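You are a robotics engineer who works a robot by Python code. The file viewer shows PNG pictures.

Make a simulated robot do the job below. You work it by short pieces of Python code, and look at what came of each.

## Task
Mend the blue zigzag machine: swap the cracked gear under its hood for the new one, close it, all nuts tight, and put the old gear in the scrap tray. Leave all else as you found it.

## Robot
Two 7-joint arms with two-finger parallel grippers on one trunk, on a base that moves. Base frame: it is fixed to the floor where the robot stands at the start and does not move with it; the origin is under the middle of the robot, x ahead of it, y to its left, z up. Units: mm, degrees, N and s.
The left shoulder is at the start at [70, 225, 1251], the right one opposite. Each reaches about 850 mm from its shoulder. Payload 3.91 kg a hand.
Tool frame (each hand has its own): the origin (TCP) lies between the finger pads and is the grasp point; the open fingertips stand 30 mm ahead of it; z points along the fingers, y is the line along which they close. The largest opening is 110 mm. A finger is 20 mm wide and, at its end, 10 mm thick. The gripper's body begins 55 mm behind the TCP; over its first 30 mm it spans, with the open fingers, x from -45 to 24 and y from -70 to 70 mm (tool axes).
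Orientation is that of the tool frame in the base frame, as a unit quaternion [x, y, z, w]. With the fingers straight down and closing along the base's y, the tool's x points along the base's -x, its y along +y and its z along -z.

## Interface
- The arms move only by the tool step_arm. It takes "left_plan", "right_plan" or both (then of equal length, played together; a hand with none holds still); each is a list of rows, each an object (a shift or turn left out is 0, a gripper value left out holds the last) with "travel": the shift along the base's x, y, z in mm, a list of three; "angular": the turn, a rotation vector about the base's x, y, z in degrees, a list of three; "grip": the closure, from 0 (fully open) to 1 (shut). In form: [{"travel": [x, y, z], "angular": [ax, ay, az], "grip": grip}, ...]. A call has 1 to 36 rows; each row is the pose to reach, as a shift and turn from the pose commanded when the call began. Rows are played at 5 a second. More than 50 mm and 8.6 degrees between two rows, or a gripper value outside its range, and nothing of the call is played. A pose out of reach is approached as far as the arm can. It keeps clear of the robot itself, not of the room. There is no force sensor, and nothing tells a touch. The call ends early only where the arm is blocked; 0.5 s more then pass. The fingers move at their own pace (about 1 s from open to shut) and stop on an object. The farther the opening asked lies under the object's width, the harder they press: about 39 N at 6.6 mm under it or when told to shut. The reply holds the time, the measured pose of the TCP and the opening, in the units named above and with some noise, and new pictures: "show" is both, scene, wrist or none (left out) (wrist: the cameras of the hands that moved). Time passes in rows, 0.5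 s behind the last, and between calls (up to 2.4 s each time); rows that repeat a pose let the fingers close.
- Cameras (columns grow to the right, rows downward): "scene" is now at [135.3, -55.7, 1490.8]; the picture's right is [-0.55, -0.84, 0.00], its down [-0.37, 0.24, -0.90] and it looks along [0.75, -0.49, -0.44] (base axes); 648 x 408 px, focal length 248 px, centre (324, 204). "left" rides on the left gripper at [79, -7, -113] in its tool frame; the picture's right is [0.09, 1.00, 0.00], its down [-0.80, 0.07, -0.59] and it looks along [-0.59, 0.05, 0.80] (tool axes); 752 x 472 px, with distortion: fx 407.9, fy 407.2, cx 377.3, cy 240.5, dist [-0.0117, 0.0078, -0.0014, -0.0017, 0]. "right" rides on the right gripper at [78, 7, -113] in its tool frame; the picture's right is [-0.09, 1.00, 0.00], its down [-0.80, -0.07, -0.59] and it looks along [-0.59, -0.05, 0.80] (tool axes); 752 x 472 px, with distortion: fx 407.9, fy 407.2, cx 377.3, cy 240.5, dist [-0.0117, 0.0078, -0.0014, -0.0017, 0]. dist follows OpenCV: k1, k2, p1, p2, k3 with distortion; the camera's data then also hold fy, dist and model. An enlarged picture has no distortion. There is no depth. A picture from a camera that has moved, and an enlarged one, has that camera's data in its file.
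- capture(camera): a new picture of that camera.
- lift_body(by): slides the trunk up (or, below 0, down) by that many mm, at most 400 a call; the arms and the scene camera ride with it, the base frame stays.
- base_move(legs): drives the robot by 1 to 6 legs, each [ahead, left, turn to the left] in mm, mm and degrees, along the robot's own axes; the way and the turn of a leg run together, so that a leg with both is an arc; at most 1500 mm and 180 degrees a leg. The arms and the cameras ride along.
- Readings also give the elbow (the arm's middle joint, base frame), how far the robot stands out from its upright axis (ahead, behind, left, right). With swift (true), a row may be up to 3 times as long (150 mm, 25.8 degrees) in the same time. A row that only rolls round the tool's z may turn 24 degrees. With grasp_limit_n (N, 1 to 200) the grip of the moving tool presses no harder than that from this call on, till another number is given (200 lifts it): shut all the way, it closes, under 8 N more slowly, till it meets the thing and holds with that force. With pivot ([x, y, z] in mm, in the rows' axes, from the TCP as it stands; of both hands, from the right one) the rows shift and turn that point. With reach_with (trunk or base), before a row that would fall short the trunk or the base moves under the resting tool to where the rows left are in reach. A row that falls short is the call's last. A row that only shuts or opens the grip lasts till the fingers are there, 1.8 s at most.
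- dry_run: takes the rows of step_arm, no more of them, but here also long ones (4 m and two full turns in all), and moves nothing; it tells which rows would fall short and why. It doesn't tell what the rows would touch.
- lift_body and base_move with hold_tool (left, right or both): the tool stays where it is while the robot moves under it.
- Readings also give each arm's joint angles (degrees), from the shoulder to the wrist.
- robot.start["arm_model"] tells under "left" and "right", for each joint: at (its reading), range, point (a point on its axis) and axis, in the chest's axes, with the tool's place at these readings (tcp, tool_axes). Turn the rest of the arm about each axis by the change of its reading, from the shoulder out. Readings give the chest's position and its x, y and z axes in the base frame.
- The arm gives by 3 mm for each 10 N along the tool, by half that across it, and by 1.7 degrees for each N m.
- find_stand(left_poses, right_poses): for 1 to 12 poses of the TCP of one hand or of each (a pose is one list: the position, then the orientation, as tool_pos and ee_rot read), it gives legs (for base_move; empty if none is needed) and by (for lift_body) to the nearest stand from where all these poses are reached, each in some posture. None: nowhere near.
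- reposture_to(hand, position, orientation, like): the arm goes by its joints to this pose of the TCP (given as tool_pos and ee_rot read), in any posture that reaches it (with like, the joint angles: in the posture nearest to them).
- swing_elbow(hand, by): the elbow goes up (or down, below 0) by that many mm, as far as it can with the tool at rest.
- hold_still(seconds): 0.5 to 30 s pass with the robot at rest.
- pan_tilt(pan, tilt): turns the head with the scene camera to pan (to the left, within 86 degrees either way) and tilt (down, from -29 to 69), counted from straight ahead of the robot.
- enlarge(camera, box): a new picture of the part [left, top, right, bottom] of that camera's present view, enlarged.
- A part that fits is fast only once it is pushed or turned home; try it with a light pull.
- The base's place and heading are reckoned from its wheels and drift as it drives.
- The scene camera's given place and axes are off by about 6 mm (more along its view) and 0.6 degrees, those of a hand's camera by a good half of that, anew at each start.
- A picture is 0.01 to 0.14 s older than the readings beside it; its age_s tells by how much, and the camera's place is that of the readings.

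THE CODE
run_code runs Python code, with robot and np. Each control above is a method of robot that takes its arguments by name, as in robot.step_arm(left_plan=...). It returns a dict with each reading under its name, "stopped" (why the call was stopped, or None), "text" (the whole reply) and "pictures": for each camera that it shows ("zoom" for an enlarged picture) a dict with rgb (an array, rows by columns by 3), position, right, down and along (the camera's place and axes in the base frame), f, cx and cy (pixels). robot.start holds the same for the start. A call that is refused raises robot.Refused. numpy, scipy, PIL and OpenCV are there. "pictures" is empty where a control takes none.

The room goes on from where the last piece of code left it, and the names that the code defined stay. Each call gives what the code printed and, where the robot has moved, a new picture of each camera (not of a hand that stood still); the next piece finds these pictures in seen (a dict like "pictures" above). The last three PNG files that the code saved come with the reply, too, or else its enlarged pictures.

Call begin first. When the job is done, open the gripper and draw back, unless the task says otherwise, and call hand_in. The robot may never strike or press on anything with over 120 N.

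Request:
begin()

```text
The code runs in /workdir/runs/start0.
time_s: 0.0
left_tool_pos: [440.4, -49.9, 1293.8]
left_ee_rot: [0.0, 1.0, 0.001, -0.001]
left_width: 109.9
left_joint angles: [162.8, -7.4, -134.0, 82.7, -36.7, 77.6, -170.0]
left_elbow: [170.7, 172.7, 1527.6]
right_tool_pos: [342.6, -381.0, 1260.9]
right_ee_rot: [0.0, 1.0, 0.0, 0.0]
right_width: 110.0
right_joint angles: [12.2, 144.8, 5.7, 113.0, -82.8, 56.9, 113.6]
right_elbow: [34.5, -393.5, 1495.0]
trunk travel left (down, up): [-746.0, 194.0]
robot x, y, heading: [-2.9, 2.2, 0.3]
stands out: [486.0, 265.0, 284.0, 474.0]
chest position: [3.6, -3.1, 1250.4]
chest axes: [[1.0, 0.0, -0.0027], [0.0, 1.0, 0.0018], [0.0027, -0.0018, 1.0]]
head pan, tilt: [-33.1, 26.2]
at 0 s; pictures: scene, right, left
```

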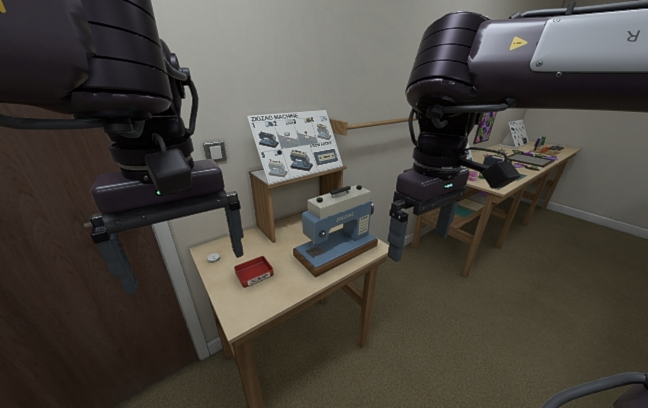

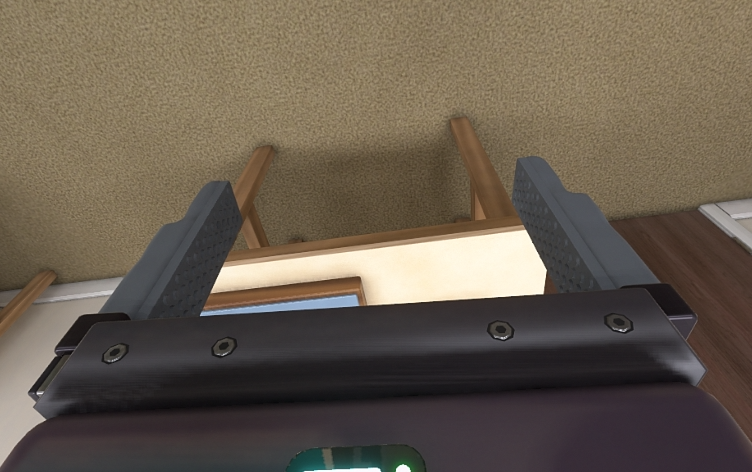

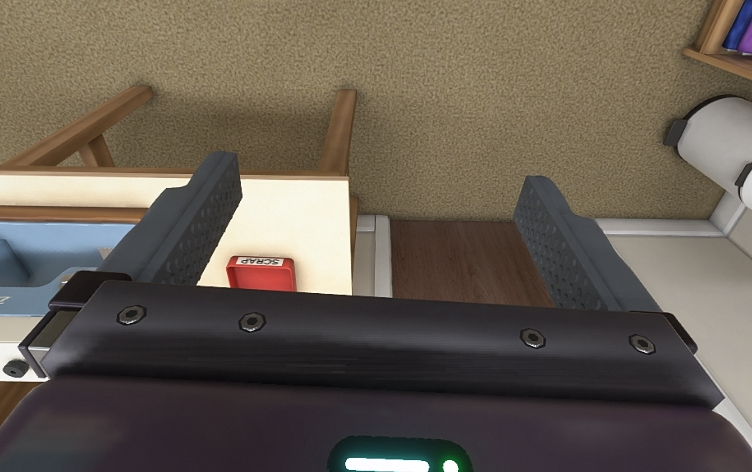

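```python
from PIL import Image
import json
def save(p,name):
    Image.fromarray(np.asarray(p['rgb']).astype(np.uint8)).save(name)
r=robot.enlarge(camera='scene',box=[240,100,355,190]); save(r['pictures']['zoom'],'a.png')
r=robot.enlarge(camera='scene',box=[280,175,400,285]); save(r['pictures']['zoom'],'b.png')
r=robot.enlarge(camera='scene',box=[190,225,300,305]); save(r['pictures']['zoom'],'c.png')
print(r.keys())
print({k:v for k,v in r['pictures']['zoom'].items() if k!='rgb'}, r['pictures']['zoom']['rgb'].shape)
print(robot.start['arm_model'])
print(robot.start['text'])
```

```text
dict_keys(['stopped', 'text', '5.10 times; it has an f, cx and cy of its own', 'pictures'])
{'position': array([ 135.3,  -55.7, 1490.8]), 'right': array([-0.5466, -0.8374,  0.    ]), 'down': array([-0.3722,  0.243 , -0.8958]), 'along': array([ 0.7501, -0.4897, -0.4445]), 'f': 1264.1, 'cx': 726.9, 'cy': -107.1, 'age_s': 0.027} (408, 648, 3)
{'left': {'at': [162.83, -7.37, -133.98, 82.73, -36.7, 77.6, -170.03], 'range': [[-66.0, 170.0], [-23.0, 147.0], [-147.0, 147.0], [2.0, 144.0], [-84.0, 84.0], [-115.0, 115.0], [-172.0, 172.0]], 'point': [[66.6, 157.3, 0.1], [66.6, 227.3, 0.0], [92.7, 215.9, 85.3], [166.3, 175.1, 278.7], [361.0, -32.1, 250.5], [433.2, -44.8, 234.7], [433.5, -45.0, 179.7]], 'axis': [[0.0, -1.0, 0.0018], [-0.9563, 0.0005, 0.2925], [-0.2901, 0.1265, -0.9486], [0.7142, 0.6884, -0.1266], [-0.2072, 0.0351, -0.9777], [0.1731, 0.9849, -0.0013], [-0.0044, 0.0021, 1.0]], 'slides': [False, False, False, False, False, False, False], 'tcp': [434.1, -45.2, 44.7], 'tool_axes': [[-1.0, -0.0001, -0.0044], [-0.0001, 1.0, -0.0021], [0.0044, -0.0021, -1.0]]}, 'right': {'at': [12.2, 144.77, 5.66, 112.99, -82.76, 56.94, 113.57], 'range': [[-66.0, 170.0], [-23.0, 147.0], [-147.0, 147.0], [2.0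, 144.0], [-84.0, 84.0], [-115.0, 115.0], [-172.0, 172.0]], 'point': [[66.6, -152.7, 0.7], [66.6, -222.7, 0.8], [50.8, -274.5, 72.7], [33.3, -393.7, 245.8], [308.9, -318.4, 244.1], [334.2, -376.1, 203.5], [334.5, -376.2, 148.5]], 'axis': [[0.0, -1.0, 0.0018], [-0.9768, -0.0004, -0.214], [-0.1748, -0.5754, 0.7989], [-0.2192, 0.8138, 0.5382], [0.214, -0.4981, 0.8403], [0.9167, 0.3996, 0.0034], [0.0047, -0.0023, -1.0]], 'slides': [False, False, False, False, False, False, False], 'tcp': [335.1, -376.5, 13.5], 'tool_axes': [[-1.0, 0.0003, -0.0047], [0.0003, 1.0, -0.0023], [0.0047, -0.0023, -1.0]]}}
time_s: 0.0
left_tool_pos: [440.4, -49.9, 1293.8]
left_ee_rot: [0.0, 1.0, 0.001, -0.001]
left_width: 109.9
left_joint angles: [162.8, -7.4, -134.0, 82.7, -36.7, 77.6, -170.0]
left_elbow: [170.7, 172.7, 1527.6]
right_tool_pos: [342.6, -381.0, 1260.9]
right_ee_rot: [0.0, 1.0, 0.0, 0.0]
right_width: 110.0
right_joint angles: [12.2, 144.8, 5.7, 113.0, -82.8, 56.9, 113.6]
right_elbow: [34.5, -393.5, 1495.0]
trunk travel left (down, up): [-746.0, 194.0]
robot x, y, heading: [-2.9, 2.2, 0.3]
stands out: [486.0, 265.0, 284.0, 474.0]
chest position: [3.6, -3.1, 1250.4]
chest axes: [[1.0, 0.0, -0.0027], [0.0, 1.0, 0.0018], [0.0027, -0.0018, 1.0]]
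head pan, tilt: [-33.1, 26.2]
at 0 s; pictures: a.png, b.png, c.png
```

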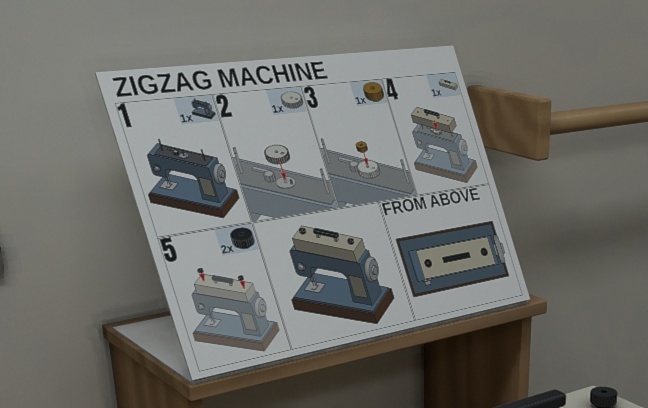

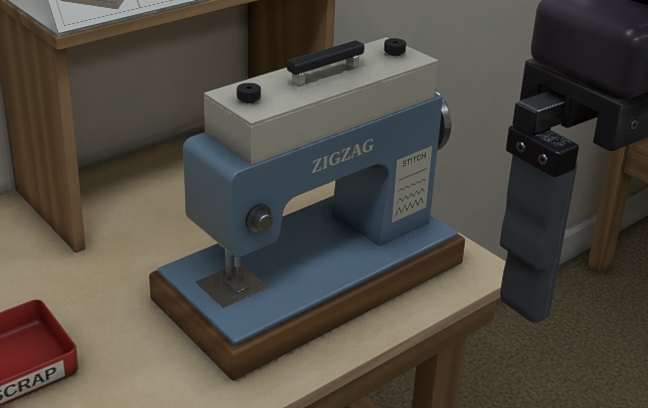

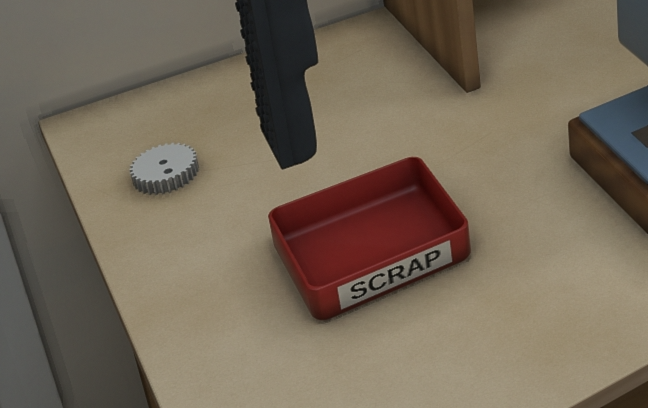

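```python
r=robot.enlarge(camera='scene',box=[276,112,316,142]); save(r['pictures']['zoom'],'a.png')
r=robot.enlarge(camera='scene',box=[250,114,290,144]); save(r['pictures']['zoom'],'b.png')
r=robot.enlarge(camera='scene',box=[420,100,600,220]); save(r['pictures']['zoom'],'c.png')
```

```text
at 0 s; pictures: a.png, b.png, c.png
```

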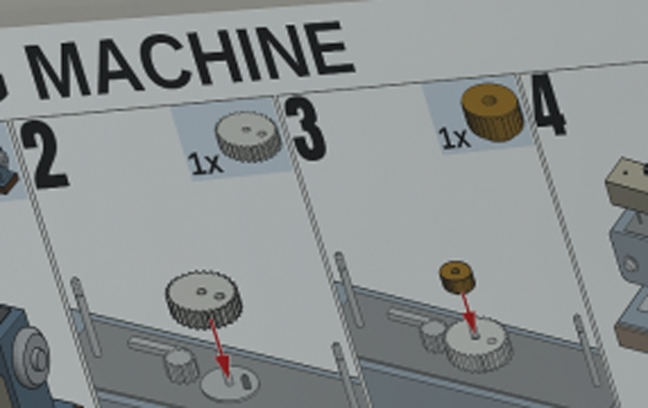

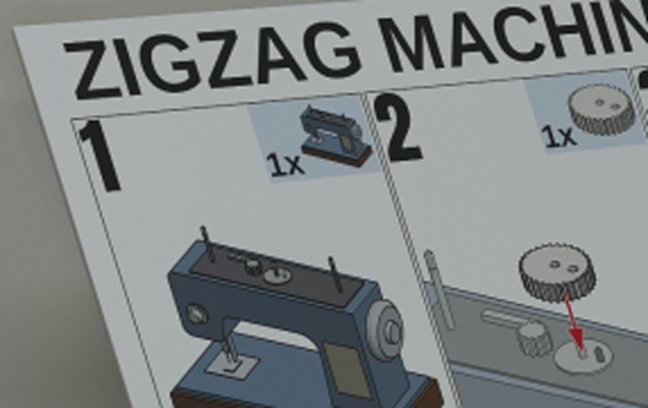

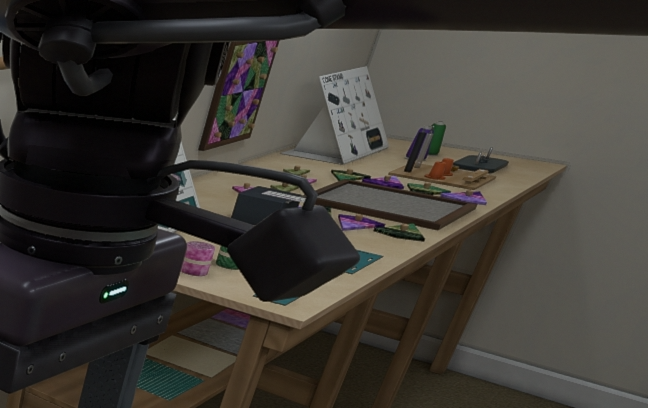

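```python
import cv2
from scipy.spatial.transform import Rotation as Rot
np.set_printoptions(precision=2,suppress=True,linewidth=160)
def ray(p,u,v):
    if 'dist' in p and p['dist'] is not None:
        K=np.array([[p['f'],0,p['cx']],[0,p.get('fy',p['f']),p['cy']],[0,0,1.]])
        x,y=cv2.undistortPoints(np.array([[[u,v]]],float),K,np.array(p['dist'],float))[0,0]
    else:
        x=(u-p['cx'])/p['f']; y=(v-p['cy'])/p['f']
    d=np.array(p['right'])*x+np.array(p['down'])*y+np.array(p['along'])
    return np.array(p['position'],float), d/np.linalg.norm(d)
def proj(p,X):
    d=np.array(X,float)-np.array(p['position'])
    c=np.array([d@p['right'],d@p['down'],d@p['along']])
    if 'dist' in p and p['dist'] is not None:
        K=np.array([[p['f'],0,p['cx']],[0,p.get('fy',p['f']),p['cy']],[0,0,1.]])
        return cv2.projectPoints(c[None],np.zeros(3),np.zeros(3),K,np.array(p['dist'],float))[0][0,0]
    return np.array([p['cx']+p['f']*c[0]/c[2],p['cy']+p['f']*c[1]/c[2]])
def onz(p,u,v,z):
    o,d=ray(p,u,v); return o+d*(z-o[2])/d[2]
def tri(obs):
    A=np.zeros((3,3));b=np.zeros(3);R=[]
    for p,u,v in obs:
        o,d=ray(p,u,v);M=np.eye(3)-np.outer(d,d);A+=M;b+=M@o;R.append((o,M))
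    X=np.linalg.solve(A,b)
    return X,[round(float(np.linalg.norm(M@(X-o))),2) for o,M in R]
S=robot.start['pictures']
print({k:v for k,v in S['left'].items() if k!='rgb'})
print('table corner FL',tri([(S['scene'],231,342),(S['left'],349,177),(S['right'],538,231)]))
print('table corner FL',tri([(S['scene'],231,342),(S['left'],349,177)]))
print('base corner',tri([(S['scene'],316,269),(S['right'],361,278)]))
for z in (750,):
  for n,(u,v) in dict(FL=(231,342),BL=(190,249),FR=(389,246),gear=(213,258),tray=(254,275),mb1=(316,276),mb2=(378,246)).items(): print(n,onz(S['scene'],u,v,z))
print('wall floor', onz(S['scene'],210,355,0))
print('legs', onz(S['scene'],362,347,0),onz(S['left'],346,91,0),onz(S['left'],145,88,0))
```

```text
{'position': array([ 363.6,  -59.1, 1407.1]), 'right': array([-0.09,  1.  ,  0.  ]), 'down': array([0.8 , 0.07, 0.59]), 'along': array([ 0.59,  0.05, -0.8 ]), 'f': 407.9, 'cx': 377.3, 'cy': 240.5, 'fy': 407.2, 'dist': array([-0.01,  0.01, -0.  , -0.  ,  0.  ]), 'model': 'radial', 'age_s': 0.037}
table corner FL (array([748.82, -87.68, 706.82]), [6.56, 16.79, 10.85])
table corner FL (array([682.19, -80.87, 801.45]), [4.27, 4.27])
base corner (array([ 772.09, -445.03,  822.04]), [16.57, 16.57])
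FL [722.78 -87.33 750.  ]
BL [1328.66  -47.09  750.  ]
FR [ 810.81 -885.74  750.  ]
gear [1193.6  -127.29  750.  ]
tray [ 978.37 -249.75  750.  ]
mb1 [ 828.75 -467.9   750.  ]
mb2 [ 840.95 -839.58  750.  ]
wall floor [1301.79    9.65    0.  ]
legs [ 835.71 -796.87    0.  ] [ 781.41 -124.58    0.  ] [ 830.15 -796.49    0.  ]
at 0 s; pictures: none, as the robot has not moved
```

```python
r=robot.pan_tilt(pan=-80,tilt=50); save(r['pictures']['scene'],'a.png')
r=robot.pan_tilt(pan=0,tilt=65); save(r['pictures']['scene'],'b.png')
r=robot.pan_tilt(pan=70,tilt=45); save(r['pictures']['scene'],'c.png')
r=robot.pan_tilt(pan=-33,tilt=40)
print(r['text'])
```

```text
time_s: 7.5
left_tool_pos: [440.2, -50.0, 1293.6]
left_ee_rot: [0.0, 1.0, 0.001, -0.001]
left_width: 109.9
left_joint angles: [162.8, -7.4, -134.0, 82.7, -36.7, 77.7, -170.0]
left_elbow: [170.7, 172.7, 1527.6]
right_tool_pos: [342.4, -381.1, 1261.0]
right_ee_rot: [0.0, 1.0, 0.0, -0.001]
right_width: 110.0
right_joint angles: [12.2, 144.8, 5.6, 112.9, -82.8, 57.0, 113.4]
right_elbow: [34.5, -393.5, 1495.0]
trunk travel left (down, up): [-746.0, 194.0]
robot x, y, heading: [-2.9, 2.2, 0.3]
stands out: [486.0, 265.0, 284.0, 474.0]
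chest position: [3.6, -3.1, 1250.4]
chest axes: [[1.0, 0.0, -0.0028], [0.0, 1.0, 0.0018], [0.0028, -0.0018, 1.0]]
head pan, tilt: [-33.0, 39.9]
at 7 s; pictures: scene, a.png, b.png, c.png
```

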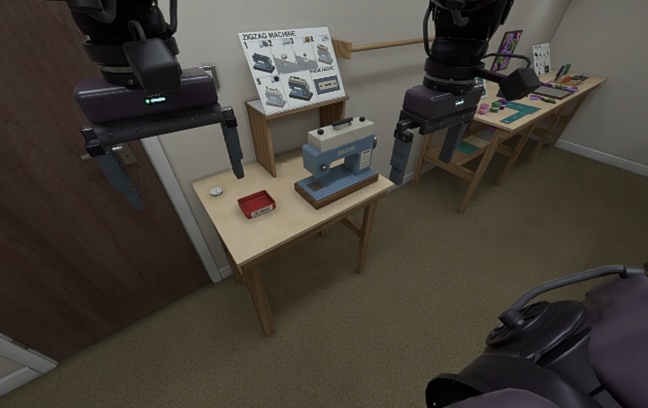

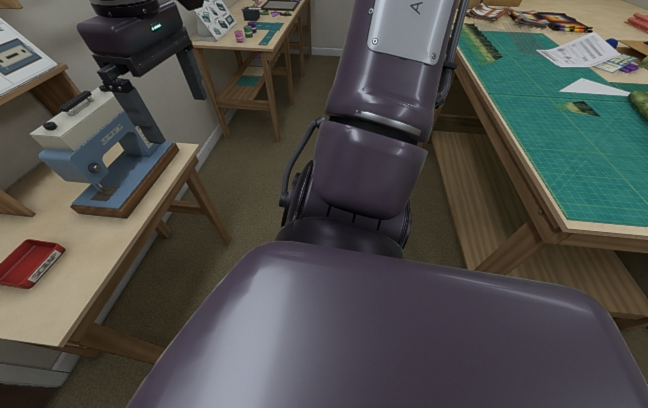

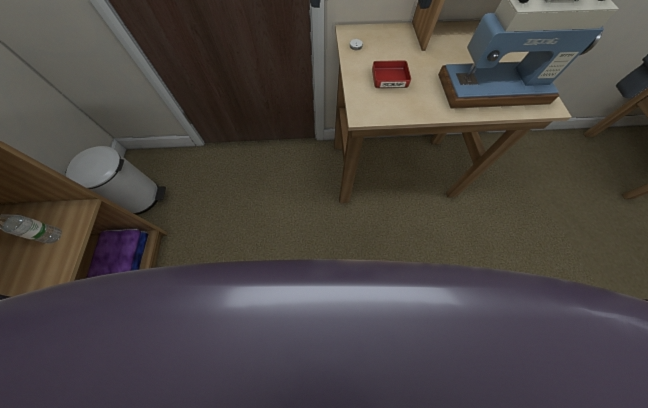

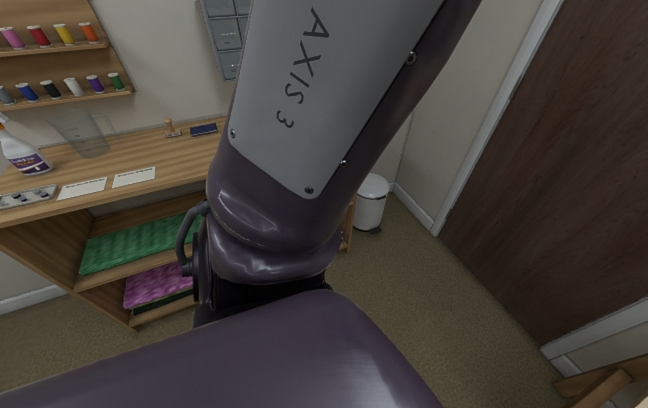

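```python
P0=seen['scene']
r=robot.base_move(legs=[[250,-430,0]])
print(r['text'])
r=robot.pan_tilt(pan=-8,tilt=38)
P1=r['pictures']['scene']
save(P0,'a.png')
```

```text
time_s: 11.1
left_tool_pos: [690.4, -480.0, 1292.7]
left_ee_rot: [0.002, 1.0, 0.001, 0.0]
left_width: 109.9
left_joint angles: [162.9, -7.4, -134.0, 82.7, -36.7, 77.7, -170.0]
left_elbow: [420.9, -255.3, 1528.9]
right_tool_pos: [590.6, -810.5, 1260.4]
right_ee_rot: [0.002, 1.0, 0.002, 0.0]
right_width: 110.0
right_joint angles: [12.2, 144.8, 5.7, 113.0, -82.8, 57.0, 113.5]
right_elbow: [283.8, -823.2, 1496.2]
trunk travel left (down, up): [-746.0, 194.0]
robot x, y, heading: [248.4, -427.3, -0.5]
stands out: [487.0, 265.0, 284.0, 475.0]
chest position: [253.6, -431.0, 1250.0]
chest axes: [[1.0, -0.0041, -0.003], [0.0041, 1.0, 0.0024], [0.003, -0.0024, 1.0]]
head pan, tilt: [-33.0, 39.9]
at 12 s; pictures: scene, right, left, a.png
```

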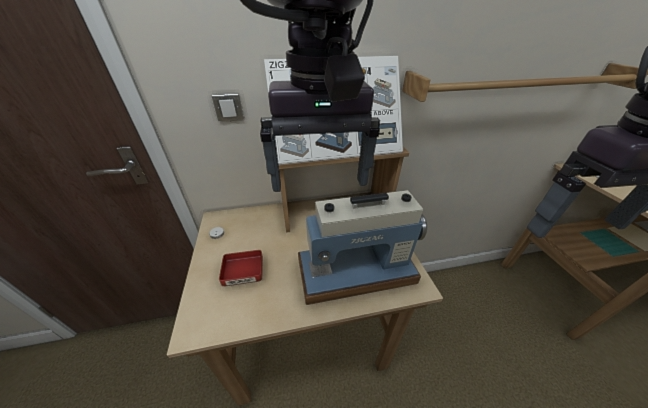

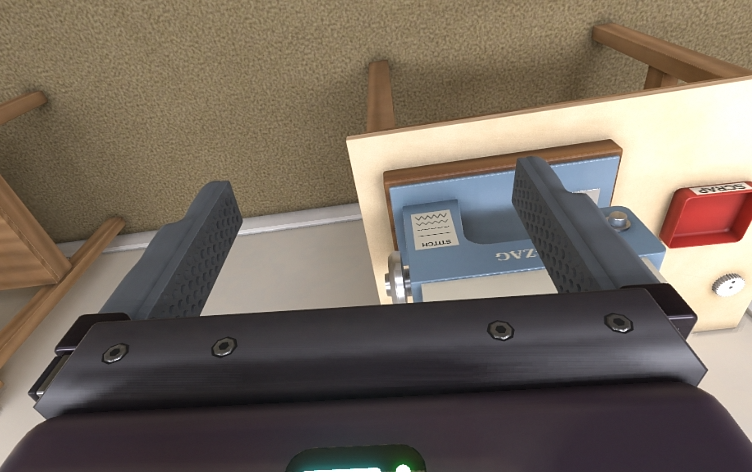

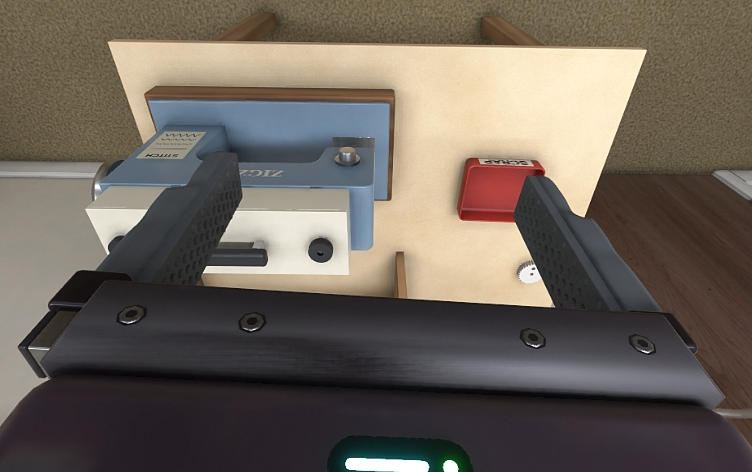

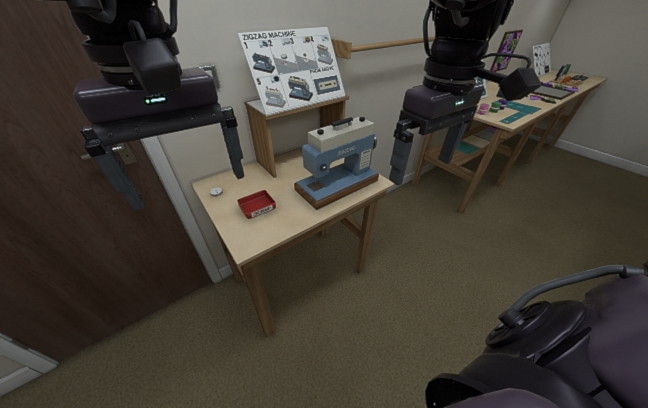

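```python
A=dict(seen)
s,l,rr=A['scene'],A['left'],A['right']
print('FL',tri([(s,167,355),(l,646,48)]))
print('FR',tri([(s,442,298),(l,108,41),(rr,347,138)]))
print('nutL',tri([(s,329,206),(l,320,251),(P0,320,131)]))
print('nutR',tri([(s,406,196),(P0,362,118)]))
print('gear',tri([(s,216,231),(l,528,272),(rr,729,285)]))
print('base FL top',tri([(s,305,297),(l,394,91),(rr,621,151)]))
print('base FR top',tri([(s,420,276),(l,146,94),(rr,384,179)]))
print('hood FL top',tri([(s,320,223),(l,348,211)]))
print('hood BL top',tri([(s,315,201),(l,349,274)]))
print('hood FR top',tri([(s,423,208),(l,86,208)]))
print('tray FR top',tri([(s,263,275),(l,468,159),(rr,676,191)]))
print('tray BR top',tri([(s,261,251),(l,458,219),(rr,666,246)]))
r=robot.enlarge(camera='scene',box=[290,175,440,310]); save(r['pictures']['zoom'],'a.png')
r=robot.enlarge(camera='left',box=[200,180,380,300]); save(r['pictures']['zoom'],'b.png')
```

```text
FL (array([701.81, -93.36, 789.48]), [3.93, 3.93])
FR (array([ 766.58, -874.36,  744.76]), [6.07, 4.94, 3.63])
nutL (array([ 873.79, -522.32, 1080.43]), [3.88, 3.86, 3.66])
nutR (array([ 892.93, -737.01, 1078.37]), [1.1, 1.1])
gear (array([1159.21, -117.53,  755.  ]), [16.95, 9.89, 8.79])
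base FL top (array([ 800.47, -447.8 ,  792.21]), [9.23, 12.58, 7.41])
base FR top (array([ 828.27, -819.52,  782.42]), [8.35, 6.11, 5.29])
hood FL top (array([ 821.52, -495.62, 1076.54]), [0.06, 0.06])
hood BL top (array([ 885.27, -491.37, 1093.94]), [0.4, 0.4])
hood FR top (array([ 851.65, -763.18, 1061.02]), [7.52, 7.52])
tray FR top (array([ 908.02, -312.96,  767.04]), [16.15, 13.29, 10.78])
tray BR top (array([1022.61, -301.37,  770.3 ]), [8.26, 6.12, 4.68])
at 12 s; pictures: a.png, b.png
```

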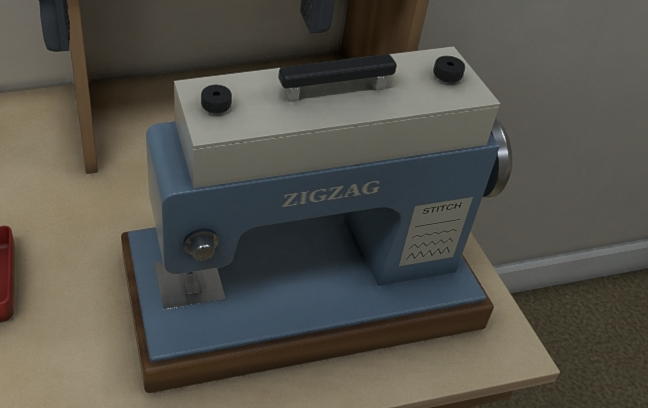

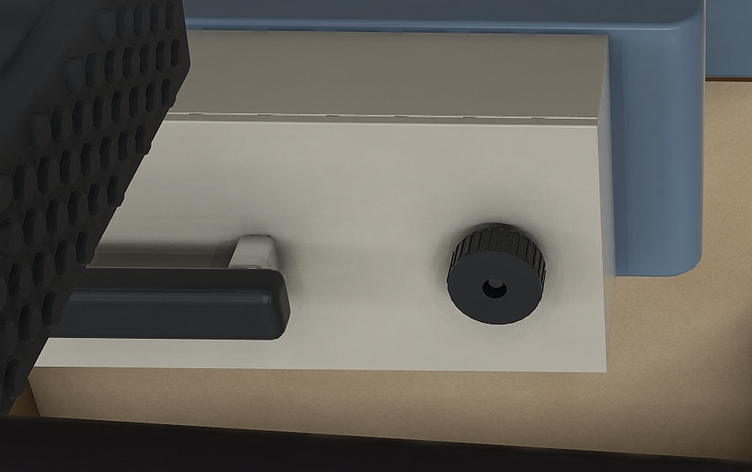

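```python
q=[0,1,0,0]
print(robot.find_stand(left_poses=[[1165,-125,775]+q,[875,-520,1080]+q,[893,-737,1080]+q,[885,-650,1020]+q,[800,-200,775]+q,[960,-250,800]+q])['text'])
r=robot.base_move(legs=[[135,0,0]])
print(r['text'])
```

```text
legs: [[375.0, -150.0, 0.0]]
by: -100.0
time_s: 14.5
left_tool_pos: [825.3, -478.9, 1292.0]
left_ee_rot: [0.002, 1.0, 0.001, -0.001]
left_width: 109.9
left_joint angles: [162.9, -7.4, -134.0, 82.7, -36.7, 77.7, -170.0]
left_elbow: [555.3, -254.3, 1531.2]
right_tool_pos: [724.4, -809.4, 1261.6]
right_ee_rot: [0.002, 1.0, 0.001, 0.0]
right_width: 110.0
right_joint angles: [12.2, 144.8, 5.6, 113.0, -82.8, 57.0, 113.5]
right_elbow: [417.9, -822.7, 1493.8]
trunk travel left (down, up): [-746.0, 194.0]
robot x, y, heading: [385.4, -426.9, -0.3]
stands out: [487.0, 265.0, 284.0, 474.0]
chest position: [387.3, -429.5, 1251.9]
chest axes: [[1.0, -0.0041, -0.0036], [0.0041, 1.0, 0.0019], [0.0036, -0.0019, 1.0]]
head pan, tilt: [-8.1, 38.0]
at 15 s; pictures: scene, right, left
```

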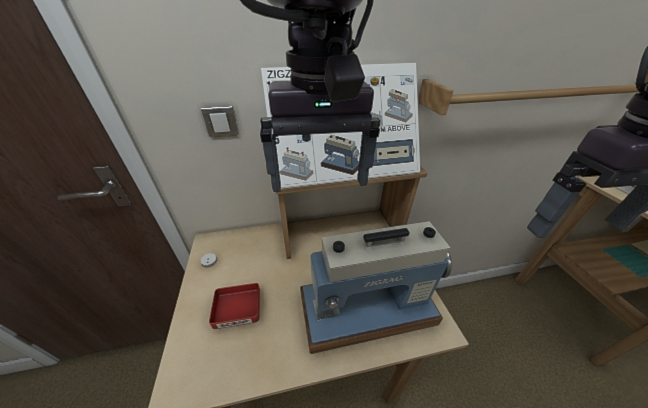

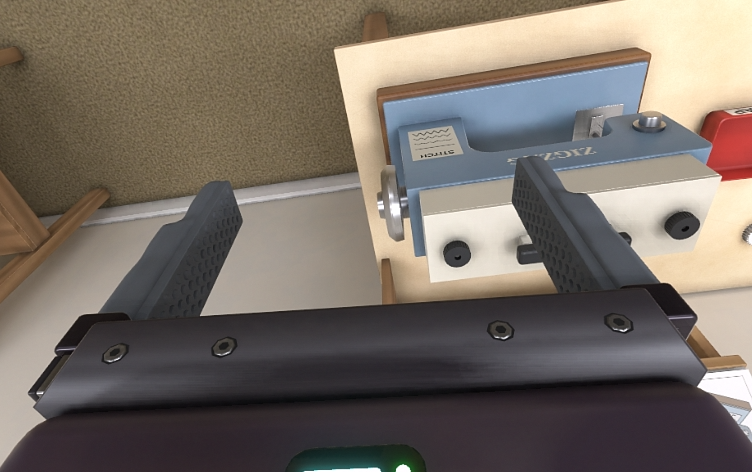

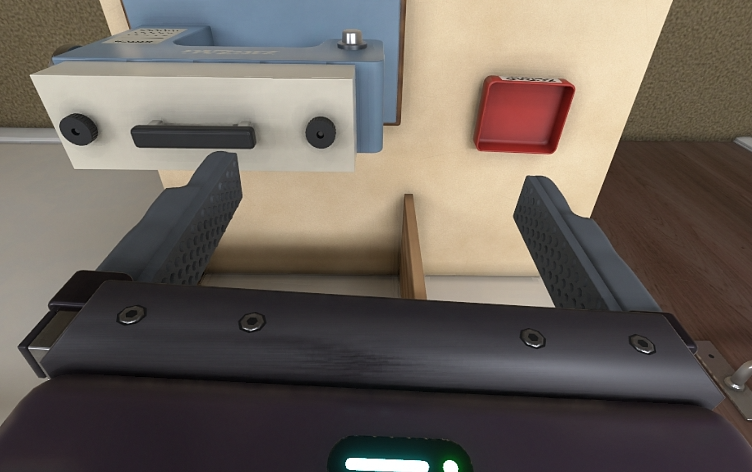

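```python
ST={}
def upd(r):
    for k,v in r.items():
        if k not in('pictures','text'): ST[k]=v
    return r
def still(t=0.5): return upd(robot.hold_still(seconds=t))
def pose(h): return np.array(ST[h+'_tool_pos'],float), Rot.from_quat(ST[h+'_ee_rot'])
def Rdown(yaw=0,tilt=0):
    # yaw about base z ; tilt>0 leans the fingers toward the yawed +x
    return Rot.from_euler('z',yaw,degrees=True)*Rot.from_euler('y',-tilt,degrees=True)*Rot.from_quat([0,1,0,0])
def yaw_of(R):
    y=R.as_matrix()[:,1]; return np.degrees(np.arctan2(-y[0],y[1]))
def info(h):
    p,R=pose(h); z=R.as_matrix()[:,2]
    print(h,'p',p,'yaw %.1f'%yaw_of(R),'z',np.round(z*57.3,1)[:2],'w',ST[h+'_width'],'q',ST[h+'_joint angles'],'elb',ST[h+'_elbow'],'stop',ST.get('stopped'))
def play(h,rows,**kw):
    r=None
    r=upd(robot.step_arm(**{h+'_plan':rows},**kw))
    if r['stopped']: print('STOPPED',r['stopped'])
    return r
def mkrows(d,rv,step=30,astep=7,grip=None,ease=True):
    d=np.array(d,float);rv=np.array(rv,float)
    n=max(1,int(np.ceil(max(np.linalg.norm(d)/step,np.linalg.norm(rv)/astep))))
    rows=[]
    for i in range(1,n+1):
        row={'travel':(d*i/n).tolist(),'angular':(rv*i/n).tolist()}
        if grip is not None: row['grip']=grip
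        rows.append(row)
    return rows
def rel(h,d=(0,0,0),rv=(0,0,0),step=30,astep=7,grip=None,**kw):
    d=np.array(d,float);rv=np.array(rv,float)
    n=max(1,int(np.ceil(max(np.linalg.norm(d)/step,np.linalg.norm(rv)/astep))))
    k=int(np.ceil(n/35))
    for j in range(k):
        r=play(h,mkrows(d/k,rv/k,step,astep,grip),**kw)
        if r['stopped']: break
    return r
def goto(h,p,R=None,**kw):
    p0,R0=pose(h)
    rv=(0,0,0) if R is None else (R*R0.inv()).as_rotvec(degrees=True)
    return rel(h,np.array(p,float)-p0,rv,**kw)
def dry(h,p,R=None):
    p0,R0=pose(h)
    rv=np.zeros(3) if R is None else (R*R0.inv()).as_rotvec(degrees=True)
    return robot.dry_run(**{h+'_plan':[{'travel':(np.array(p,float)-p0).tolist(),'angular':rv.tolist()}]})['text']
def cap(c): return robot.capture(camera=c)['pictures'][c]
def zoom(c,box): return robot.enlarge(camera=c,box=[float(b) for b in box])['pictures']['zoom']
r=still()
print(r.keys())
print(robot.dry_run(right_plan=[{'angular':[0,0,90]},{'angular':[0,0,175]}])['text'])
print(robot.dry_run(right_plan=[{'angular':[0,0,-90]},{'angular':[0,0,-175]}])['text'])
print(dry('left',[1165,-125,775]))
```

```text
dict_keys(['stopped', 'text', 'time_s', 'left_tool_pos', 'left_ee_rot', 'left_width', 'left_joint angles', 'left_elbow', 'right_tool_pos', 'right_ee_rot', 'right_width', 'right_joint angles', 'right_elbow', 'trunk travel left (down, up)', 'robot x, y, heading', 'stands out', 'chest position', 'chest axes', 'head pan, tilt', 'pictures'])
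every row is in reach
right hand would fall short: row 1, 2 (row 1: joint 5, 7 at its end (1 is at the shoulder); short by 2.0 mm and 31.0 degrees; another posture of the arm reaches the last pose; with reach_with the robot looks for a place from which the rows are in reach)
left hand would fall short: row 1 (row 1: joint 3, 7 at its end (1 is at the shoulder); short by 565.0 mm and 0.0 degrees; no clear posture reaches the last pose from here; it does with the base 200.0 mm ahead and 0.0 to the left; with reach_with the robot looks for a place from which the rows are in reach)
at 15 s; pictures: scene
```

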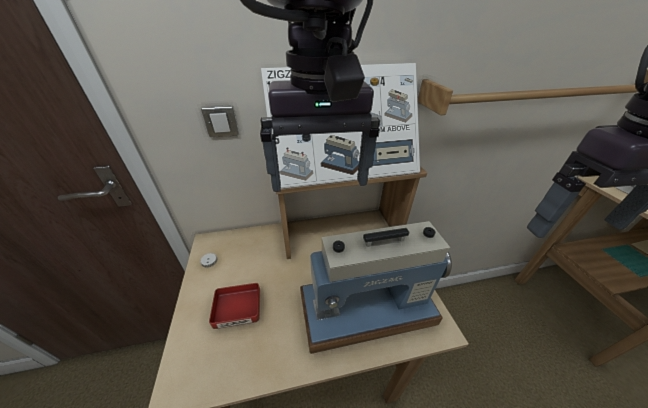

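```python
r=rel('right',rv=(0,0,165),astep=20)
info('right')
```

```text
right p [ 722.8 -809.1 1262. ] yaw 164.5 z [-0.2  0. ] w 110.0 q [12.7, 146.9, 4.3, 113.5, -80.5, 58.4, -50.6] elb [418.7, -815.7, 1499.8] stop None
at 18 s; pictures: scene, right
```

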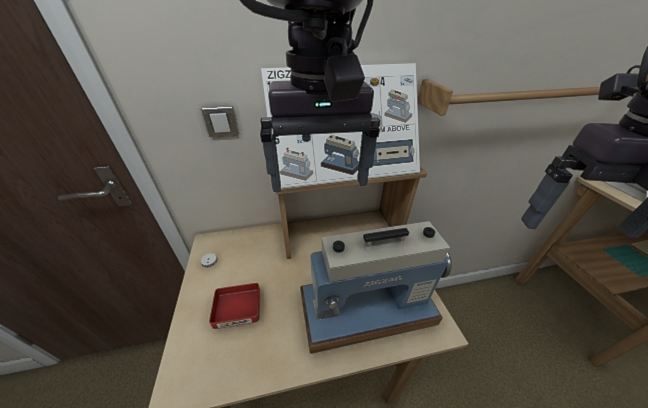

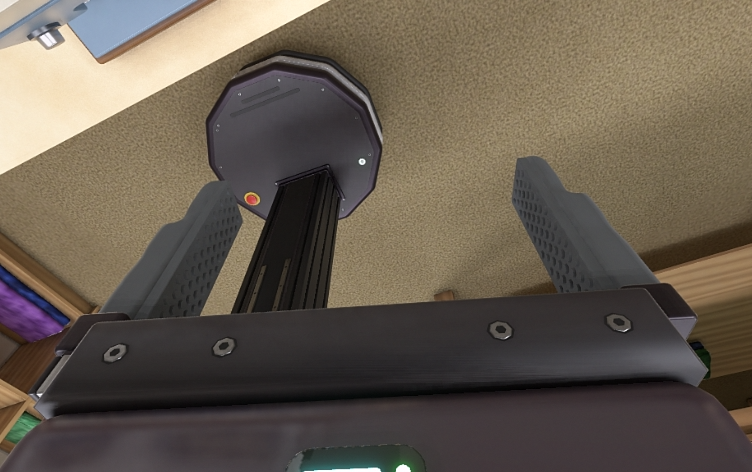

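```python
from scipy.optimize import least_squares
AM=robot.start['arm_model']
def fk(h,q):
    m=AM[h]; R=np.eye(3); t=np.zeros(3); pts=[]
    for i in range(7):
        p=np.array(m['point'][i]); a=np.array(m['axis'][i]); a=a/np.linalg.norm(a)
        pts.append(R@p+t)
        Ri=Rot.from_rotvec(a*np.radians(q[i]-m['at'][i])).as_matrix()
        t=R@(p-Ri@p)+t; R=R@Ri
    return R@np.array(m['tcp'])+t, R@np.array(m['tool_axes']).T, np.array(pts)
def chest(): return np.array(ST['chest position']), np.array(ST['chest axes']).T
for h in('left','right'):
    c,C=chest(); p,R,pts=fk(h,ST[h+'_joint angles']); print(C@p+c,ST[h+'_tool_pos'],Rot.from_matrix(C@R).as_quat(),ST[h+'_ee_rot'])
def ik(h,P,R,c,C,q0,w=0.02):
    lo,hi=np.array(AM[h]['range']).T
    Pl=C.T@(np.array(P)-c); Rl=C.T@R.as_matrix()
    def f(q):
        p,Rq,_=fk(h,q)
        return np.r_[p-Pl,Rot.from_matrix(Rq@Rl.T).as_rotvec(degrees=True)*3,w*(q-q0)]
    s=least_squares(f,np.clip(q0,lo+1,hi-1),bounds=(lo,hi))
    return s.x,np.linalg.norm(s.fun[:6])
def iks(h,P,R,c,C,n=25):
    lo,hi=np.array(AM[h]['range']).T; out=[]
    rng=np.random.default_rng(0)
    for i in range(n):
        q,e=ik(h,P,R,c,C,rng.uniform(lo,hi),w=0.001)
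        if e<1:
            out.append((min(np.min((q-lo)[:6]),np.min((hi-q)[:6])),q,C@fk(h,q)[2][3]+c))
    out.sort(key=lambda x:-x[0]); return out
c=np.array([500,-520,1250.]);C=Rot.from_euler('z',-15,degrees=True).as_matrix()
for h,P in(('left',[885,-650,1030]),('left',[875,-520,1075]),('left',[1165,-125,780]),('right',[884,-630,1085])):
    print(h,P)
    for m,q,e in iks(h,P,Rdown(),c,C)[:7]: print('  %.0f'%m,np.round(q),np.round(e))
```

```text
[ 821.03 -476.44 1294.37] [825.6, -478.9, 1293.6] [ 0.  1.  0. -0.] [0.002, 1.0, 0.0, 0.0]
[ 719.44 -805.71 1264.88] [722.8, -809.1, 1262.0] [ 0.99 -0.13 -0.    0.  ] [0.991, -0.135, -0.002, 0.0]
left [885, -650, 1030]
  0 [ 103.    9.  -96.   98.  -84.   13. -166.] [ 912. -365. 1318.]
  0 [ 103.    9.  -96.   98.  -84.   13. -166.] [ 912. -365. 1318.]
left [875, -520, 1075]
  0 [ 115.   34.  -98.  124.  -84.   21. -166.] [ 891. -232. 1356.]
  0 [ -57.  147.   74.  125.  -76.   24. -164.] [ 877. -233. 1387.]
  0 [ 115.   34.  -98.  124.  -84.   21. -166.] [ 891. -232. 1356.]
left [1165, -125, 780]
  33 [ 41.  22.  27.  35.  17. -79. -35.] [ 842. -254. 1054.]
  23 [ 43.  32.  16.  25. -38. -72.  17.] [ 846. -207. 1080.]
  21 [ 50.  21.  31.  23.  39. -71. -58.] [ 868. -263. 1084.]
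  20 [ 51.  21.  32.  22.  41. -70. -60.] [ 871. -263. 1089.]
  14 [ 49.  35.   6.  16. -45. -65.  26.] [ 859. -201. 1105.]
  6 [  73.   35. -141.   22.  -41.   45.  120.] [ 894. -222. 1162.]
  4 [ 60.  25.  39.   6.  47. -58. -68.] [ 889. -247. 1130.]
right [884, -630, 1085]
  25 [ 133.   12. -117.  110.  -59.   34.  172.] [ 711. -852. 1448.]
  25 [ 133.   12. -117.  110.  -59.   34.  172.] [ 711. -852. 1448.]
  8 [ 153.   -2. -139.  113.  -22.   43. -172.] [ 656. -769. 1511.]
  8 [ 153.   -2. -139.  113.  -22.   43. -172.] [ 656. -769. 1511.]
  0 [113.  17. -97. 106. -84.  22. 164.] [ 750. -886. 1365.]
at 18 s; pictures: none, as the robot has not moved
```

```python
def ikfree(h,P,c,C,q0,zdir=(0,0,-1),wm=0.3):
    lo,hi=np.array(AM[h]['range']).T; mid=(lo+hi)/2; hw=(hi-lo)/2
    Pl=C.T@(np.array(P)-c); zl=C.T@np.array(zdir,float)
    def f(q6):
        q=np.r_[q6,0]; p,Rq,_=fk(h,q)
        return np.r_[p-Pl,(Rq[:,2]-zl)*200,wm*10*((q6-mid[:6])/hw[:6])**4]
    s=least_squares(f,np.clip(q0[:6],lo[:6]+1,hi[:6]-1),bounds=(lo[:6],hi[:6]))
    q=np.r_[s.x,0]; p,Rq,pts=fk(h,q)
    return q,np.linalg.norm(s.fun[:6]),yaw_of(Rot.from_matrix(C@Rq)),C@pts[3]+c,min(np.min((q-lo)[:6]),np.min((hi-q)[:6]))
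def fams(h,P,c,C,n=14):
    lo,hi=np.array(AM[h]['range']).T; rng=np.random.default_rng(1); out=[]
    for i in range(n):
        o=ikfree(h,P,c,C,rng.uniform(lo,hi))
        if o[1]<2 and not any(np.abs(o[0]-x[0]).max()<6 for x in out): out.append(o)
    out.sort(key=lambda o:-o[4]); return out
for zc in (1440,1330):
  c=np.array([480,-520,zc]);C=Rot.from_euler('z',-15,degrees=True).as_matrix()
  for h,P in(('left',[885,-650,1030]),('left',[875,-520,1075]),('left',[893,-737,1075]),('right',[884,-630,1085])):
    print(zc,h,P)
    for q,e,y,el,m in fams(h,P,c,C)[:3]: print('  m%.0f'%m,np.round(q),'yaw at q7=0: %.0f'%y,np.round(el))
```

```text
1440 left [885, -650, 1030]
  m20 [  88.    4. -116.   85.  -64.   -0.    0.] yaw at q7=0: 174 [ 893. -393. 1419.]
  m10 [  12.   -4.  -41.   92.   20. -105.    0.] yaw at q7=0: -36 [ 671. -372. 1152.]
1440 left [875, -520, 1075]
  m20 [  97.   29. -119.  113.  -64.   -4.    0.] yaw at q7=0: 173 [ 898. -264. 1464.]
  m1 [  -2.    5.  -26.  117.   10. -114.    0.] yaw at q7=0: -32 [ 618. -302. 1140.]
1440 left [893, -737, 1075]
  m11 [  92.  -12. -115.   67.  -67.   11.    0.] yaw at q7=0: 174 [ 863. -469. 1442.]
  m7 [  25.  -16.  -44.   77.   24. -107.    0.] yaw at q7=0: -38 [ 707. -444. 1188.]
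1440 right [884, -630, 1085]
  m21 [  98.    9. -118.   96.  -63.    6.    0.] yaw at q7=0: 162 [ 766. -858. 1477.]
  m1 [  12.   -2.  -37.  102.   14. -114.    0.] yaw at q7=0: 9 [ 569. -750. 1152.]
1330 left [885, -650, 1030]
  m22 [ 108.    4. -117.   96.  -62.   15.    0.] yaw at q7=0: 164 [ 883. -387. 1414.]
1330 left [875, -520, 1075]
  m20 [ 119.   29. -120.  121.  -64.   14.    0.] yaw at q7=0: 166 [ 870. -254. 1452.]
1330 left [893, -737, 1075]
  m12 [ 112.  -11. -116.   77.  -65.   28.    0.] yaw at q7=0: 166 [ 848. -460. 1429.]
1330 right [884, -630, 1085]
  m22 [ 118.   10. -118.  104.  -62.   22.    0.] yaw at q7=0: 168 [ 737. -855. 1463.]
at 18 s; pictures: none, as the robot has not moved
```

```python
r=upd(robot.base_move(legs=[[105,-93,0],[0,0,-15]]))
print(r['text'])
c,C=chest()
for dz in (0,-100,-200):
  print(dz)
  for q,e,y,el,m in fams('left',[1165,-125,775],c+[0,0,dz],C)[:3]: print('  m%.0f'%m,np.round(q),'yaw at q7=0: %.0f'%y,np.round(el))
r=upd(robot.pan_tilt(pan=10,tilt=48))
```

```text
time_s: 20.8
left_tool_pos: [900.9, -682.7, 1292.9]
left_ee_rot: [0.133, 0.991, 0.0, -0.002]
left_width: 109.9
left_joint angles: [162.8, -7.4, -134.0, 82.7, -36.7, 77.7, -170.0]
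left_elbow: [699.0, -398.7, 1530.9]
right_tool_pos: [718.6, -975.4, 1261.9]
right_ee_rot: [0.965, -0.263, -0.002, -0.001]
right_width: 110.0
right_joint angles: [12.6, 146.8, 4.3, 113.4, -80.4, 58.4, -50.6]
right_elbow: [421.6, -904.8, 1502.4]
trunk travel left (down, up): [-747.0, 193.0]
robot x, y, heading: [487.8, -521.7, -15.4]
stands out: [486.0, 265.0, 285.0, 464.0]
chest position: [491.0, -521.7, 1251.1]
chest axes: [[0.9652, -0.2617, -0.0021], [0.2617, 0.9652, 0.0018], [0.0016, -0.0023, 1.0]]
head pan, tilt: [-8.1, 38.0]
0
  m26 [ 43.  25.  24.  28.  -1. -77.   0.] yaw at q7=0: 18 [ 839. -239. 1068.]
  m0 [  68.   32. -147.   13.  -34.   52.    0.] yaw at q7=0: -127 [ 881. -238. 1139.]
-100
  m26 [ 50.  22.  19.  36.  55. -89.   0.] yaw at q7=0: 68 [ 861. -262.  989.]
  m26 [ 45.  32.  27.  36. -55. -89.   0.] yaw at q7=0: -29 [ 842. -210.  988.]
  m18 [  84.   41. -125.   26.  -66.   32.    0.] yaw at q7=0: -98 [ 890. -204. 1115.]
-200
  m18 [103.  23. 129.  44.  65.  40.   0.] yaw at q7=0: 146 [ 906. -263. 1102.]
  m9 [ 101.   46. -131.   37.  -75.   31.    0.] yaw at q7=0: -98 [ 879. -180. 1081.]
  m6 [  43.   25.   25.   61.    0. -109.    0.] yaw at q7=0: 20 [ 838. -241.  866.]
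at 22 s; pictures: scene, right, left
```

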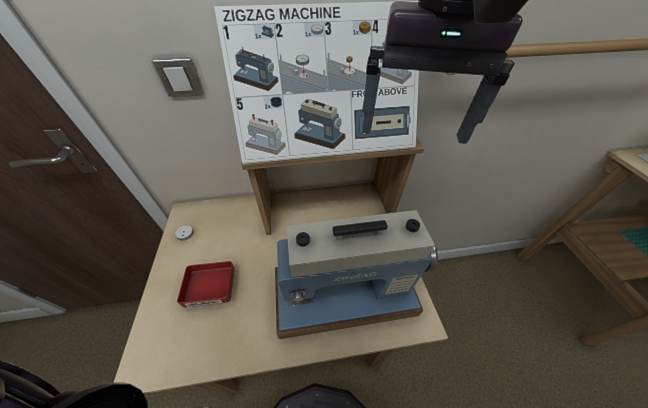

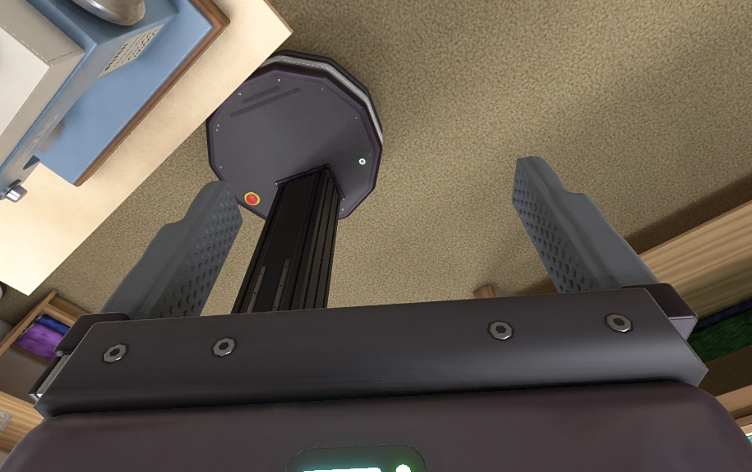

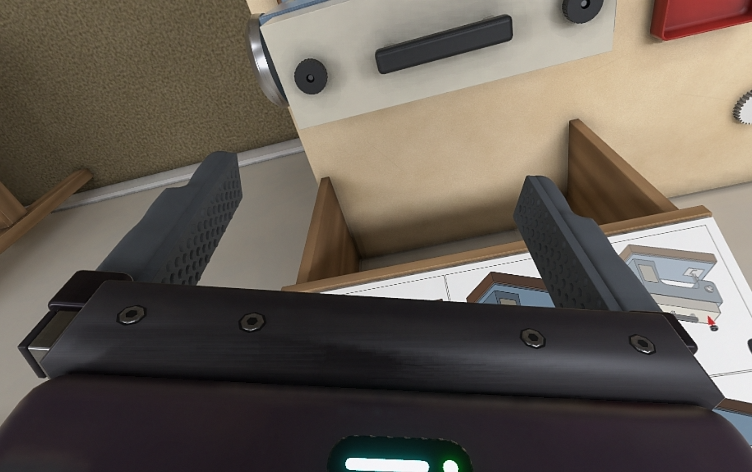

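```python
save(zoom('scene',[210,0,425,165]),'a.png')
V=[]
def view(h,boxes=None,wait=0.5):
    still(wait); p=cap(h); p=dict(p); p['tp'],p['tR']=pose(h); p['hand']=h; return p
r=goto('left',[870,-620,1220],Rdown(10)); info('left')
V.append(view('left'))
print({k:(np.round(v,5).tolist() if k not in('model',) else v) for k,v in V[0].items() if k not in('rgb','tR','hand')})
```

```text
left p [ 868.2 -616.  1221.8] yaw 10.1 z [0.3 0.3] w 109.9 q [159.2, 8.8, -123.5, 106.0, -49.4, 59.7, -146.2] elb [735.7, -318.5, 1524.3] stop None
{'position': [794.1, -640.4, 1334.6], 'right': [-0.2592, 0.9658, 0.0019], 'down': [0.7729, 0.2063, 0.6001], 'along': [0.5792, 0.157, -0.7999], 'f': 407.9, 'cx': 377.3, 'cy': 240.5, 'fy': 407.2, 'dist': [-0.0117, 0.0078, -0.0014, -0.0017, 0.0], 'model': 'radial', 'age_s': 0.052, 'tp': [868.5, -615.7, 1221.9]}
at 25 s; pictures: scene, left, a.png
```

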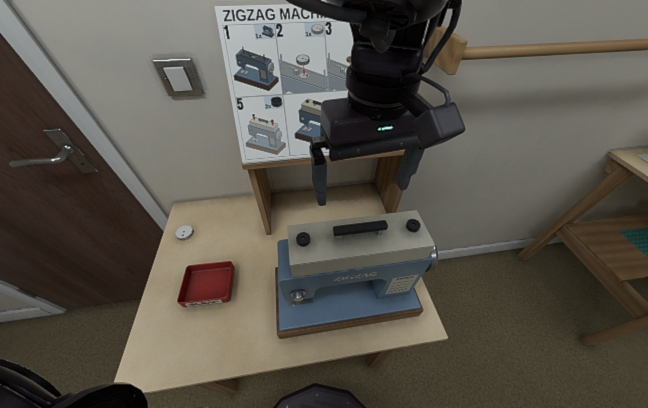

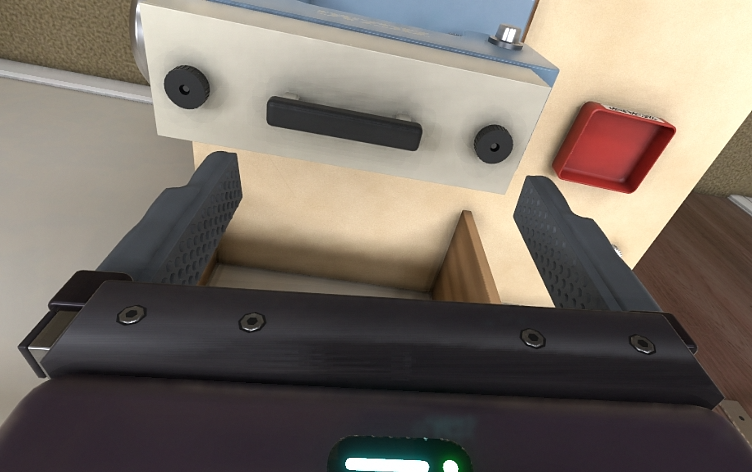

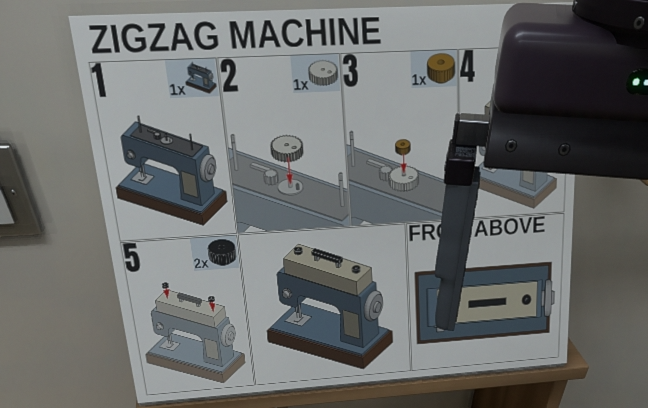

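```python
NL=np.array([870,-522,1075.]); NR=np.array([890,-737,1075.])
def zat(h,p,X,half=63):
    u,v=proj(p,X); hw=half; hh=half*472/752 if h!='scene' else half*408/648
    W,H=(752,472) if h!='scene' else (648,408)
    u=np.clip(u,hw,W-hw); v=np.clip(v,hh,H-hh)
    z=dict(zoom(h,[u-hw,v-hh,u+hw,v+hh])); z['hand']=h
    return z
def roll_goto(h,p,yaw,**kw):
    # vertical tool, explicit yaw path
    p0,R0=pose(h); y0=yaw_of(R0)
    dy=yaw-y0
    if h in YAW: dy=yaw-(y0+360*np.round((YAW[h]-y0)/360))
    if abs(dy)>60:
        k=int(np.ceil(abs(dy)/170))
        for j in range(k):
            r=rel(h,rv=(0,0,dy/k),astep=20)
            if r['stopped']: return r
    YAW[h]=yaw
    return goto(h,p,Rdown(yaw),**kw)
YAW={'left':10}
def montage(ims,name,cols=3,scale=0.5):
    ims=[cv2.resize(np.asarray(i).astype(np.uint8),None,fx=scale,fy=scale,interpolation=cv2.INTER_AREA) for i in ims]
    H=max(i.shape[0] for i in ims);W=max(i.shape[1] for i in ims)
    rows=int(np.ceil(len(ims)/cols)); M=np.zeros((rows*H,cols*W,3),np.uint8)
    for k,i in enumerate(ims): M[(k//cols)*H:(k//cols)*H+i.shape[0],(k%cols)*W:(k%cols)*W+i.shape[1]]=i
    Image.fromarray(M).save(name)
CAL=[]
for yaw,dz,back in((10,90,0),(70,90,0),(130,90,0),(190,90,0),(250,90,0),(310,90,0)):
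    tgt=NL+[0,0,dz]
    r=roll_goto('left',tgt,yaw); info('left')
    if r['stopped']: break
    p=view('left'); z=zat('left',p,NL); CAL.append((p,z,'L'))
montage([c[1]['rgb'] for c in CAL],'a.png'); montage([c[0]['rgb'] for c in CAL],'b.png')
```

```text
left p [ 869.5 -525.2 1162.6] yaw 10.1 z [-0.2 -0. ] w 109.9 q [152.9, 27.6, -122.4, 123.0, -60.1, 45.9, -152.9] elb [777.7, -238.4, 1489.7] stop None
left p [ 869.5 -521.5 1165.4] yaw 69.6 z [ 0.1 -0.1] w 109.9 q [147.9, 30.5, -116.3, 122.6, -67.9, 44.0, -95.8] elb [796.7, -229.6, 1472.4] stop None
left p [ 868.2 -521.1 1166.2] yaw 130.3 z [ 0. -0.] w 109.9 q [145.4, 31.3, -113.5, 122.6, -70.8, 42.8, -35.7] elb [804.0, -228.5, 1467.2] stop None
left p [ 870.4 -522.7 1163.7] yaw -170.2 z [-0.1  0.1] w 109.9 q [143.7, 31.3, -112.2, 122.0, -72.3, 42.0, 23.2] elb [808.5, -226.8, 1462.3] stop None
left p [ 869.1 -523.1 1165. ] yaw -110.0 z [0.2 0.1] w 109.9 q [145.3, 30.8, -113.6, 122.3, -70.8, 42.7, 84.1] elb [805.9, -227.9, 1467.8] stop None
left p [ 871.8 -521.5 1165.2] yaw -50.2 z [0.1 0.6] w 109.9 q [146.0, 30.5, -114.5, 122.0, -70.6, 43.3, 143.4] elb [804.1, -228.8, 1467.5] stop None
at 39 s; pictures: scene, left, a.png, b.png
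```

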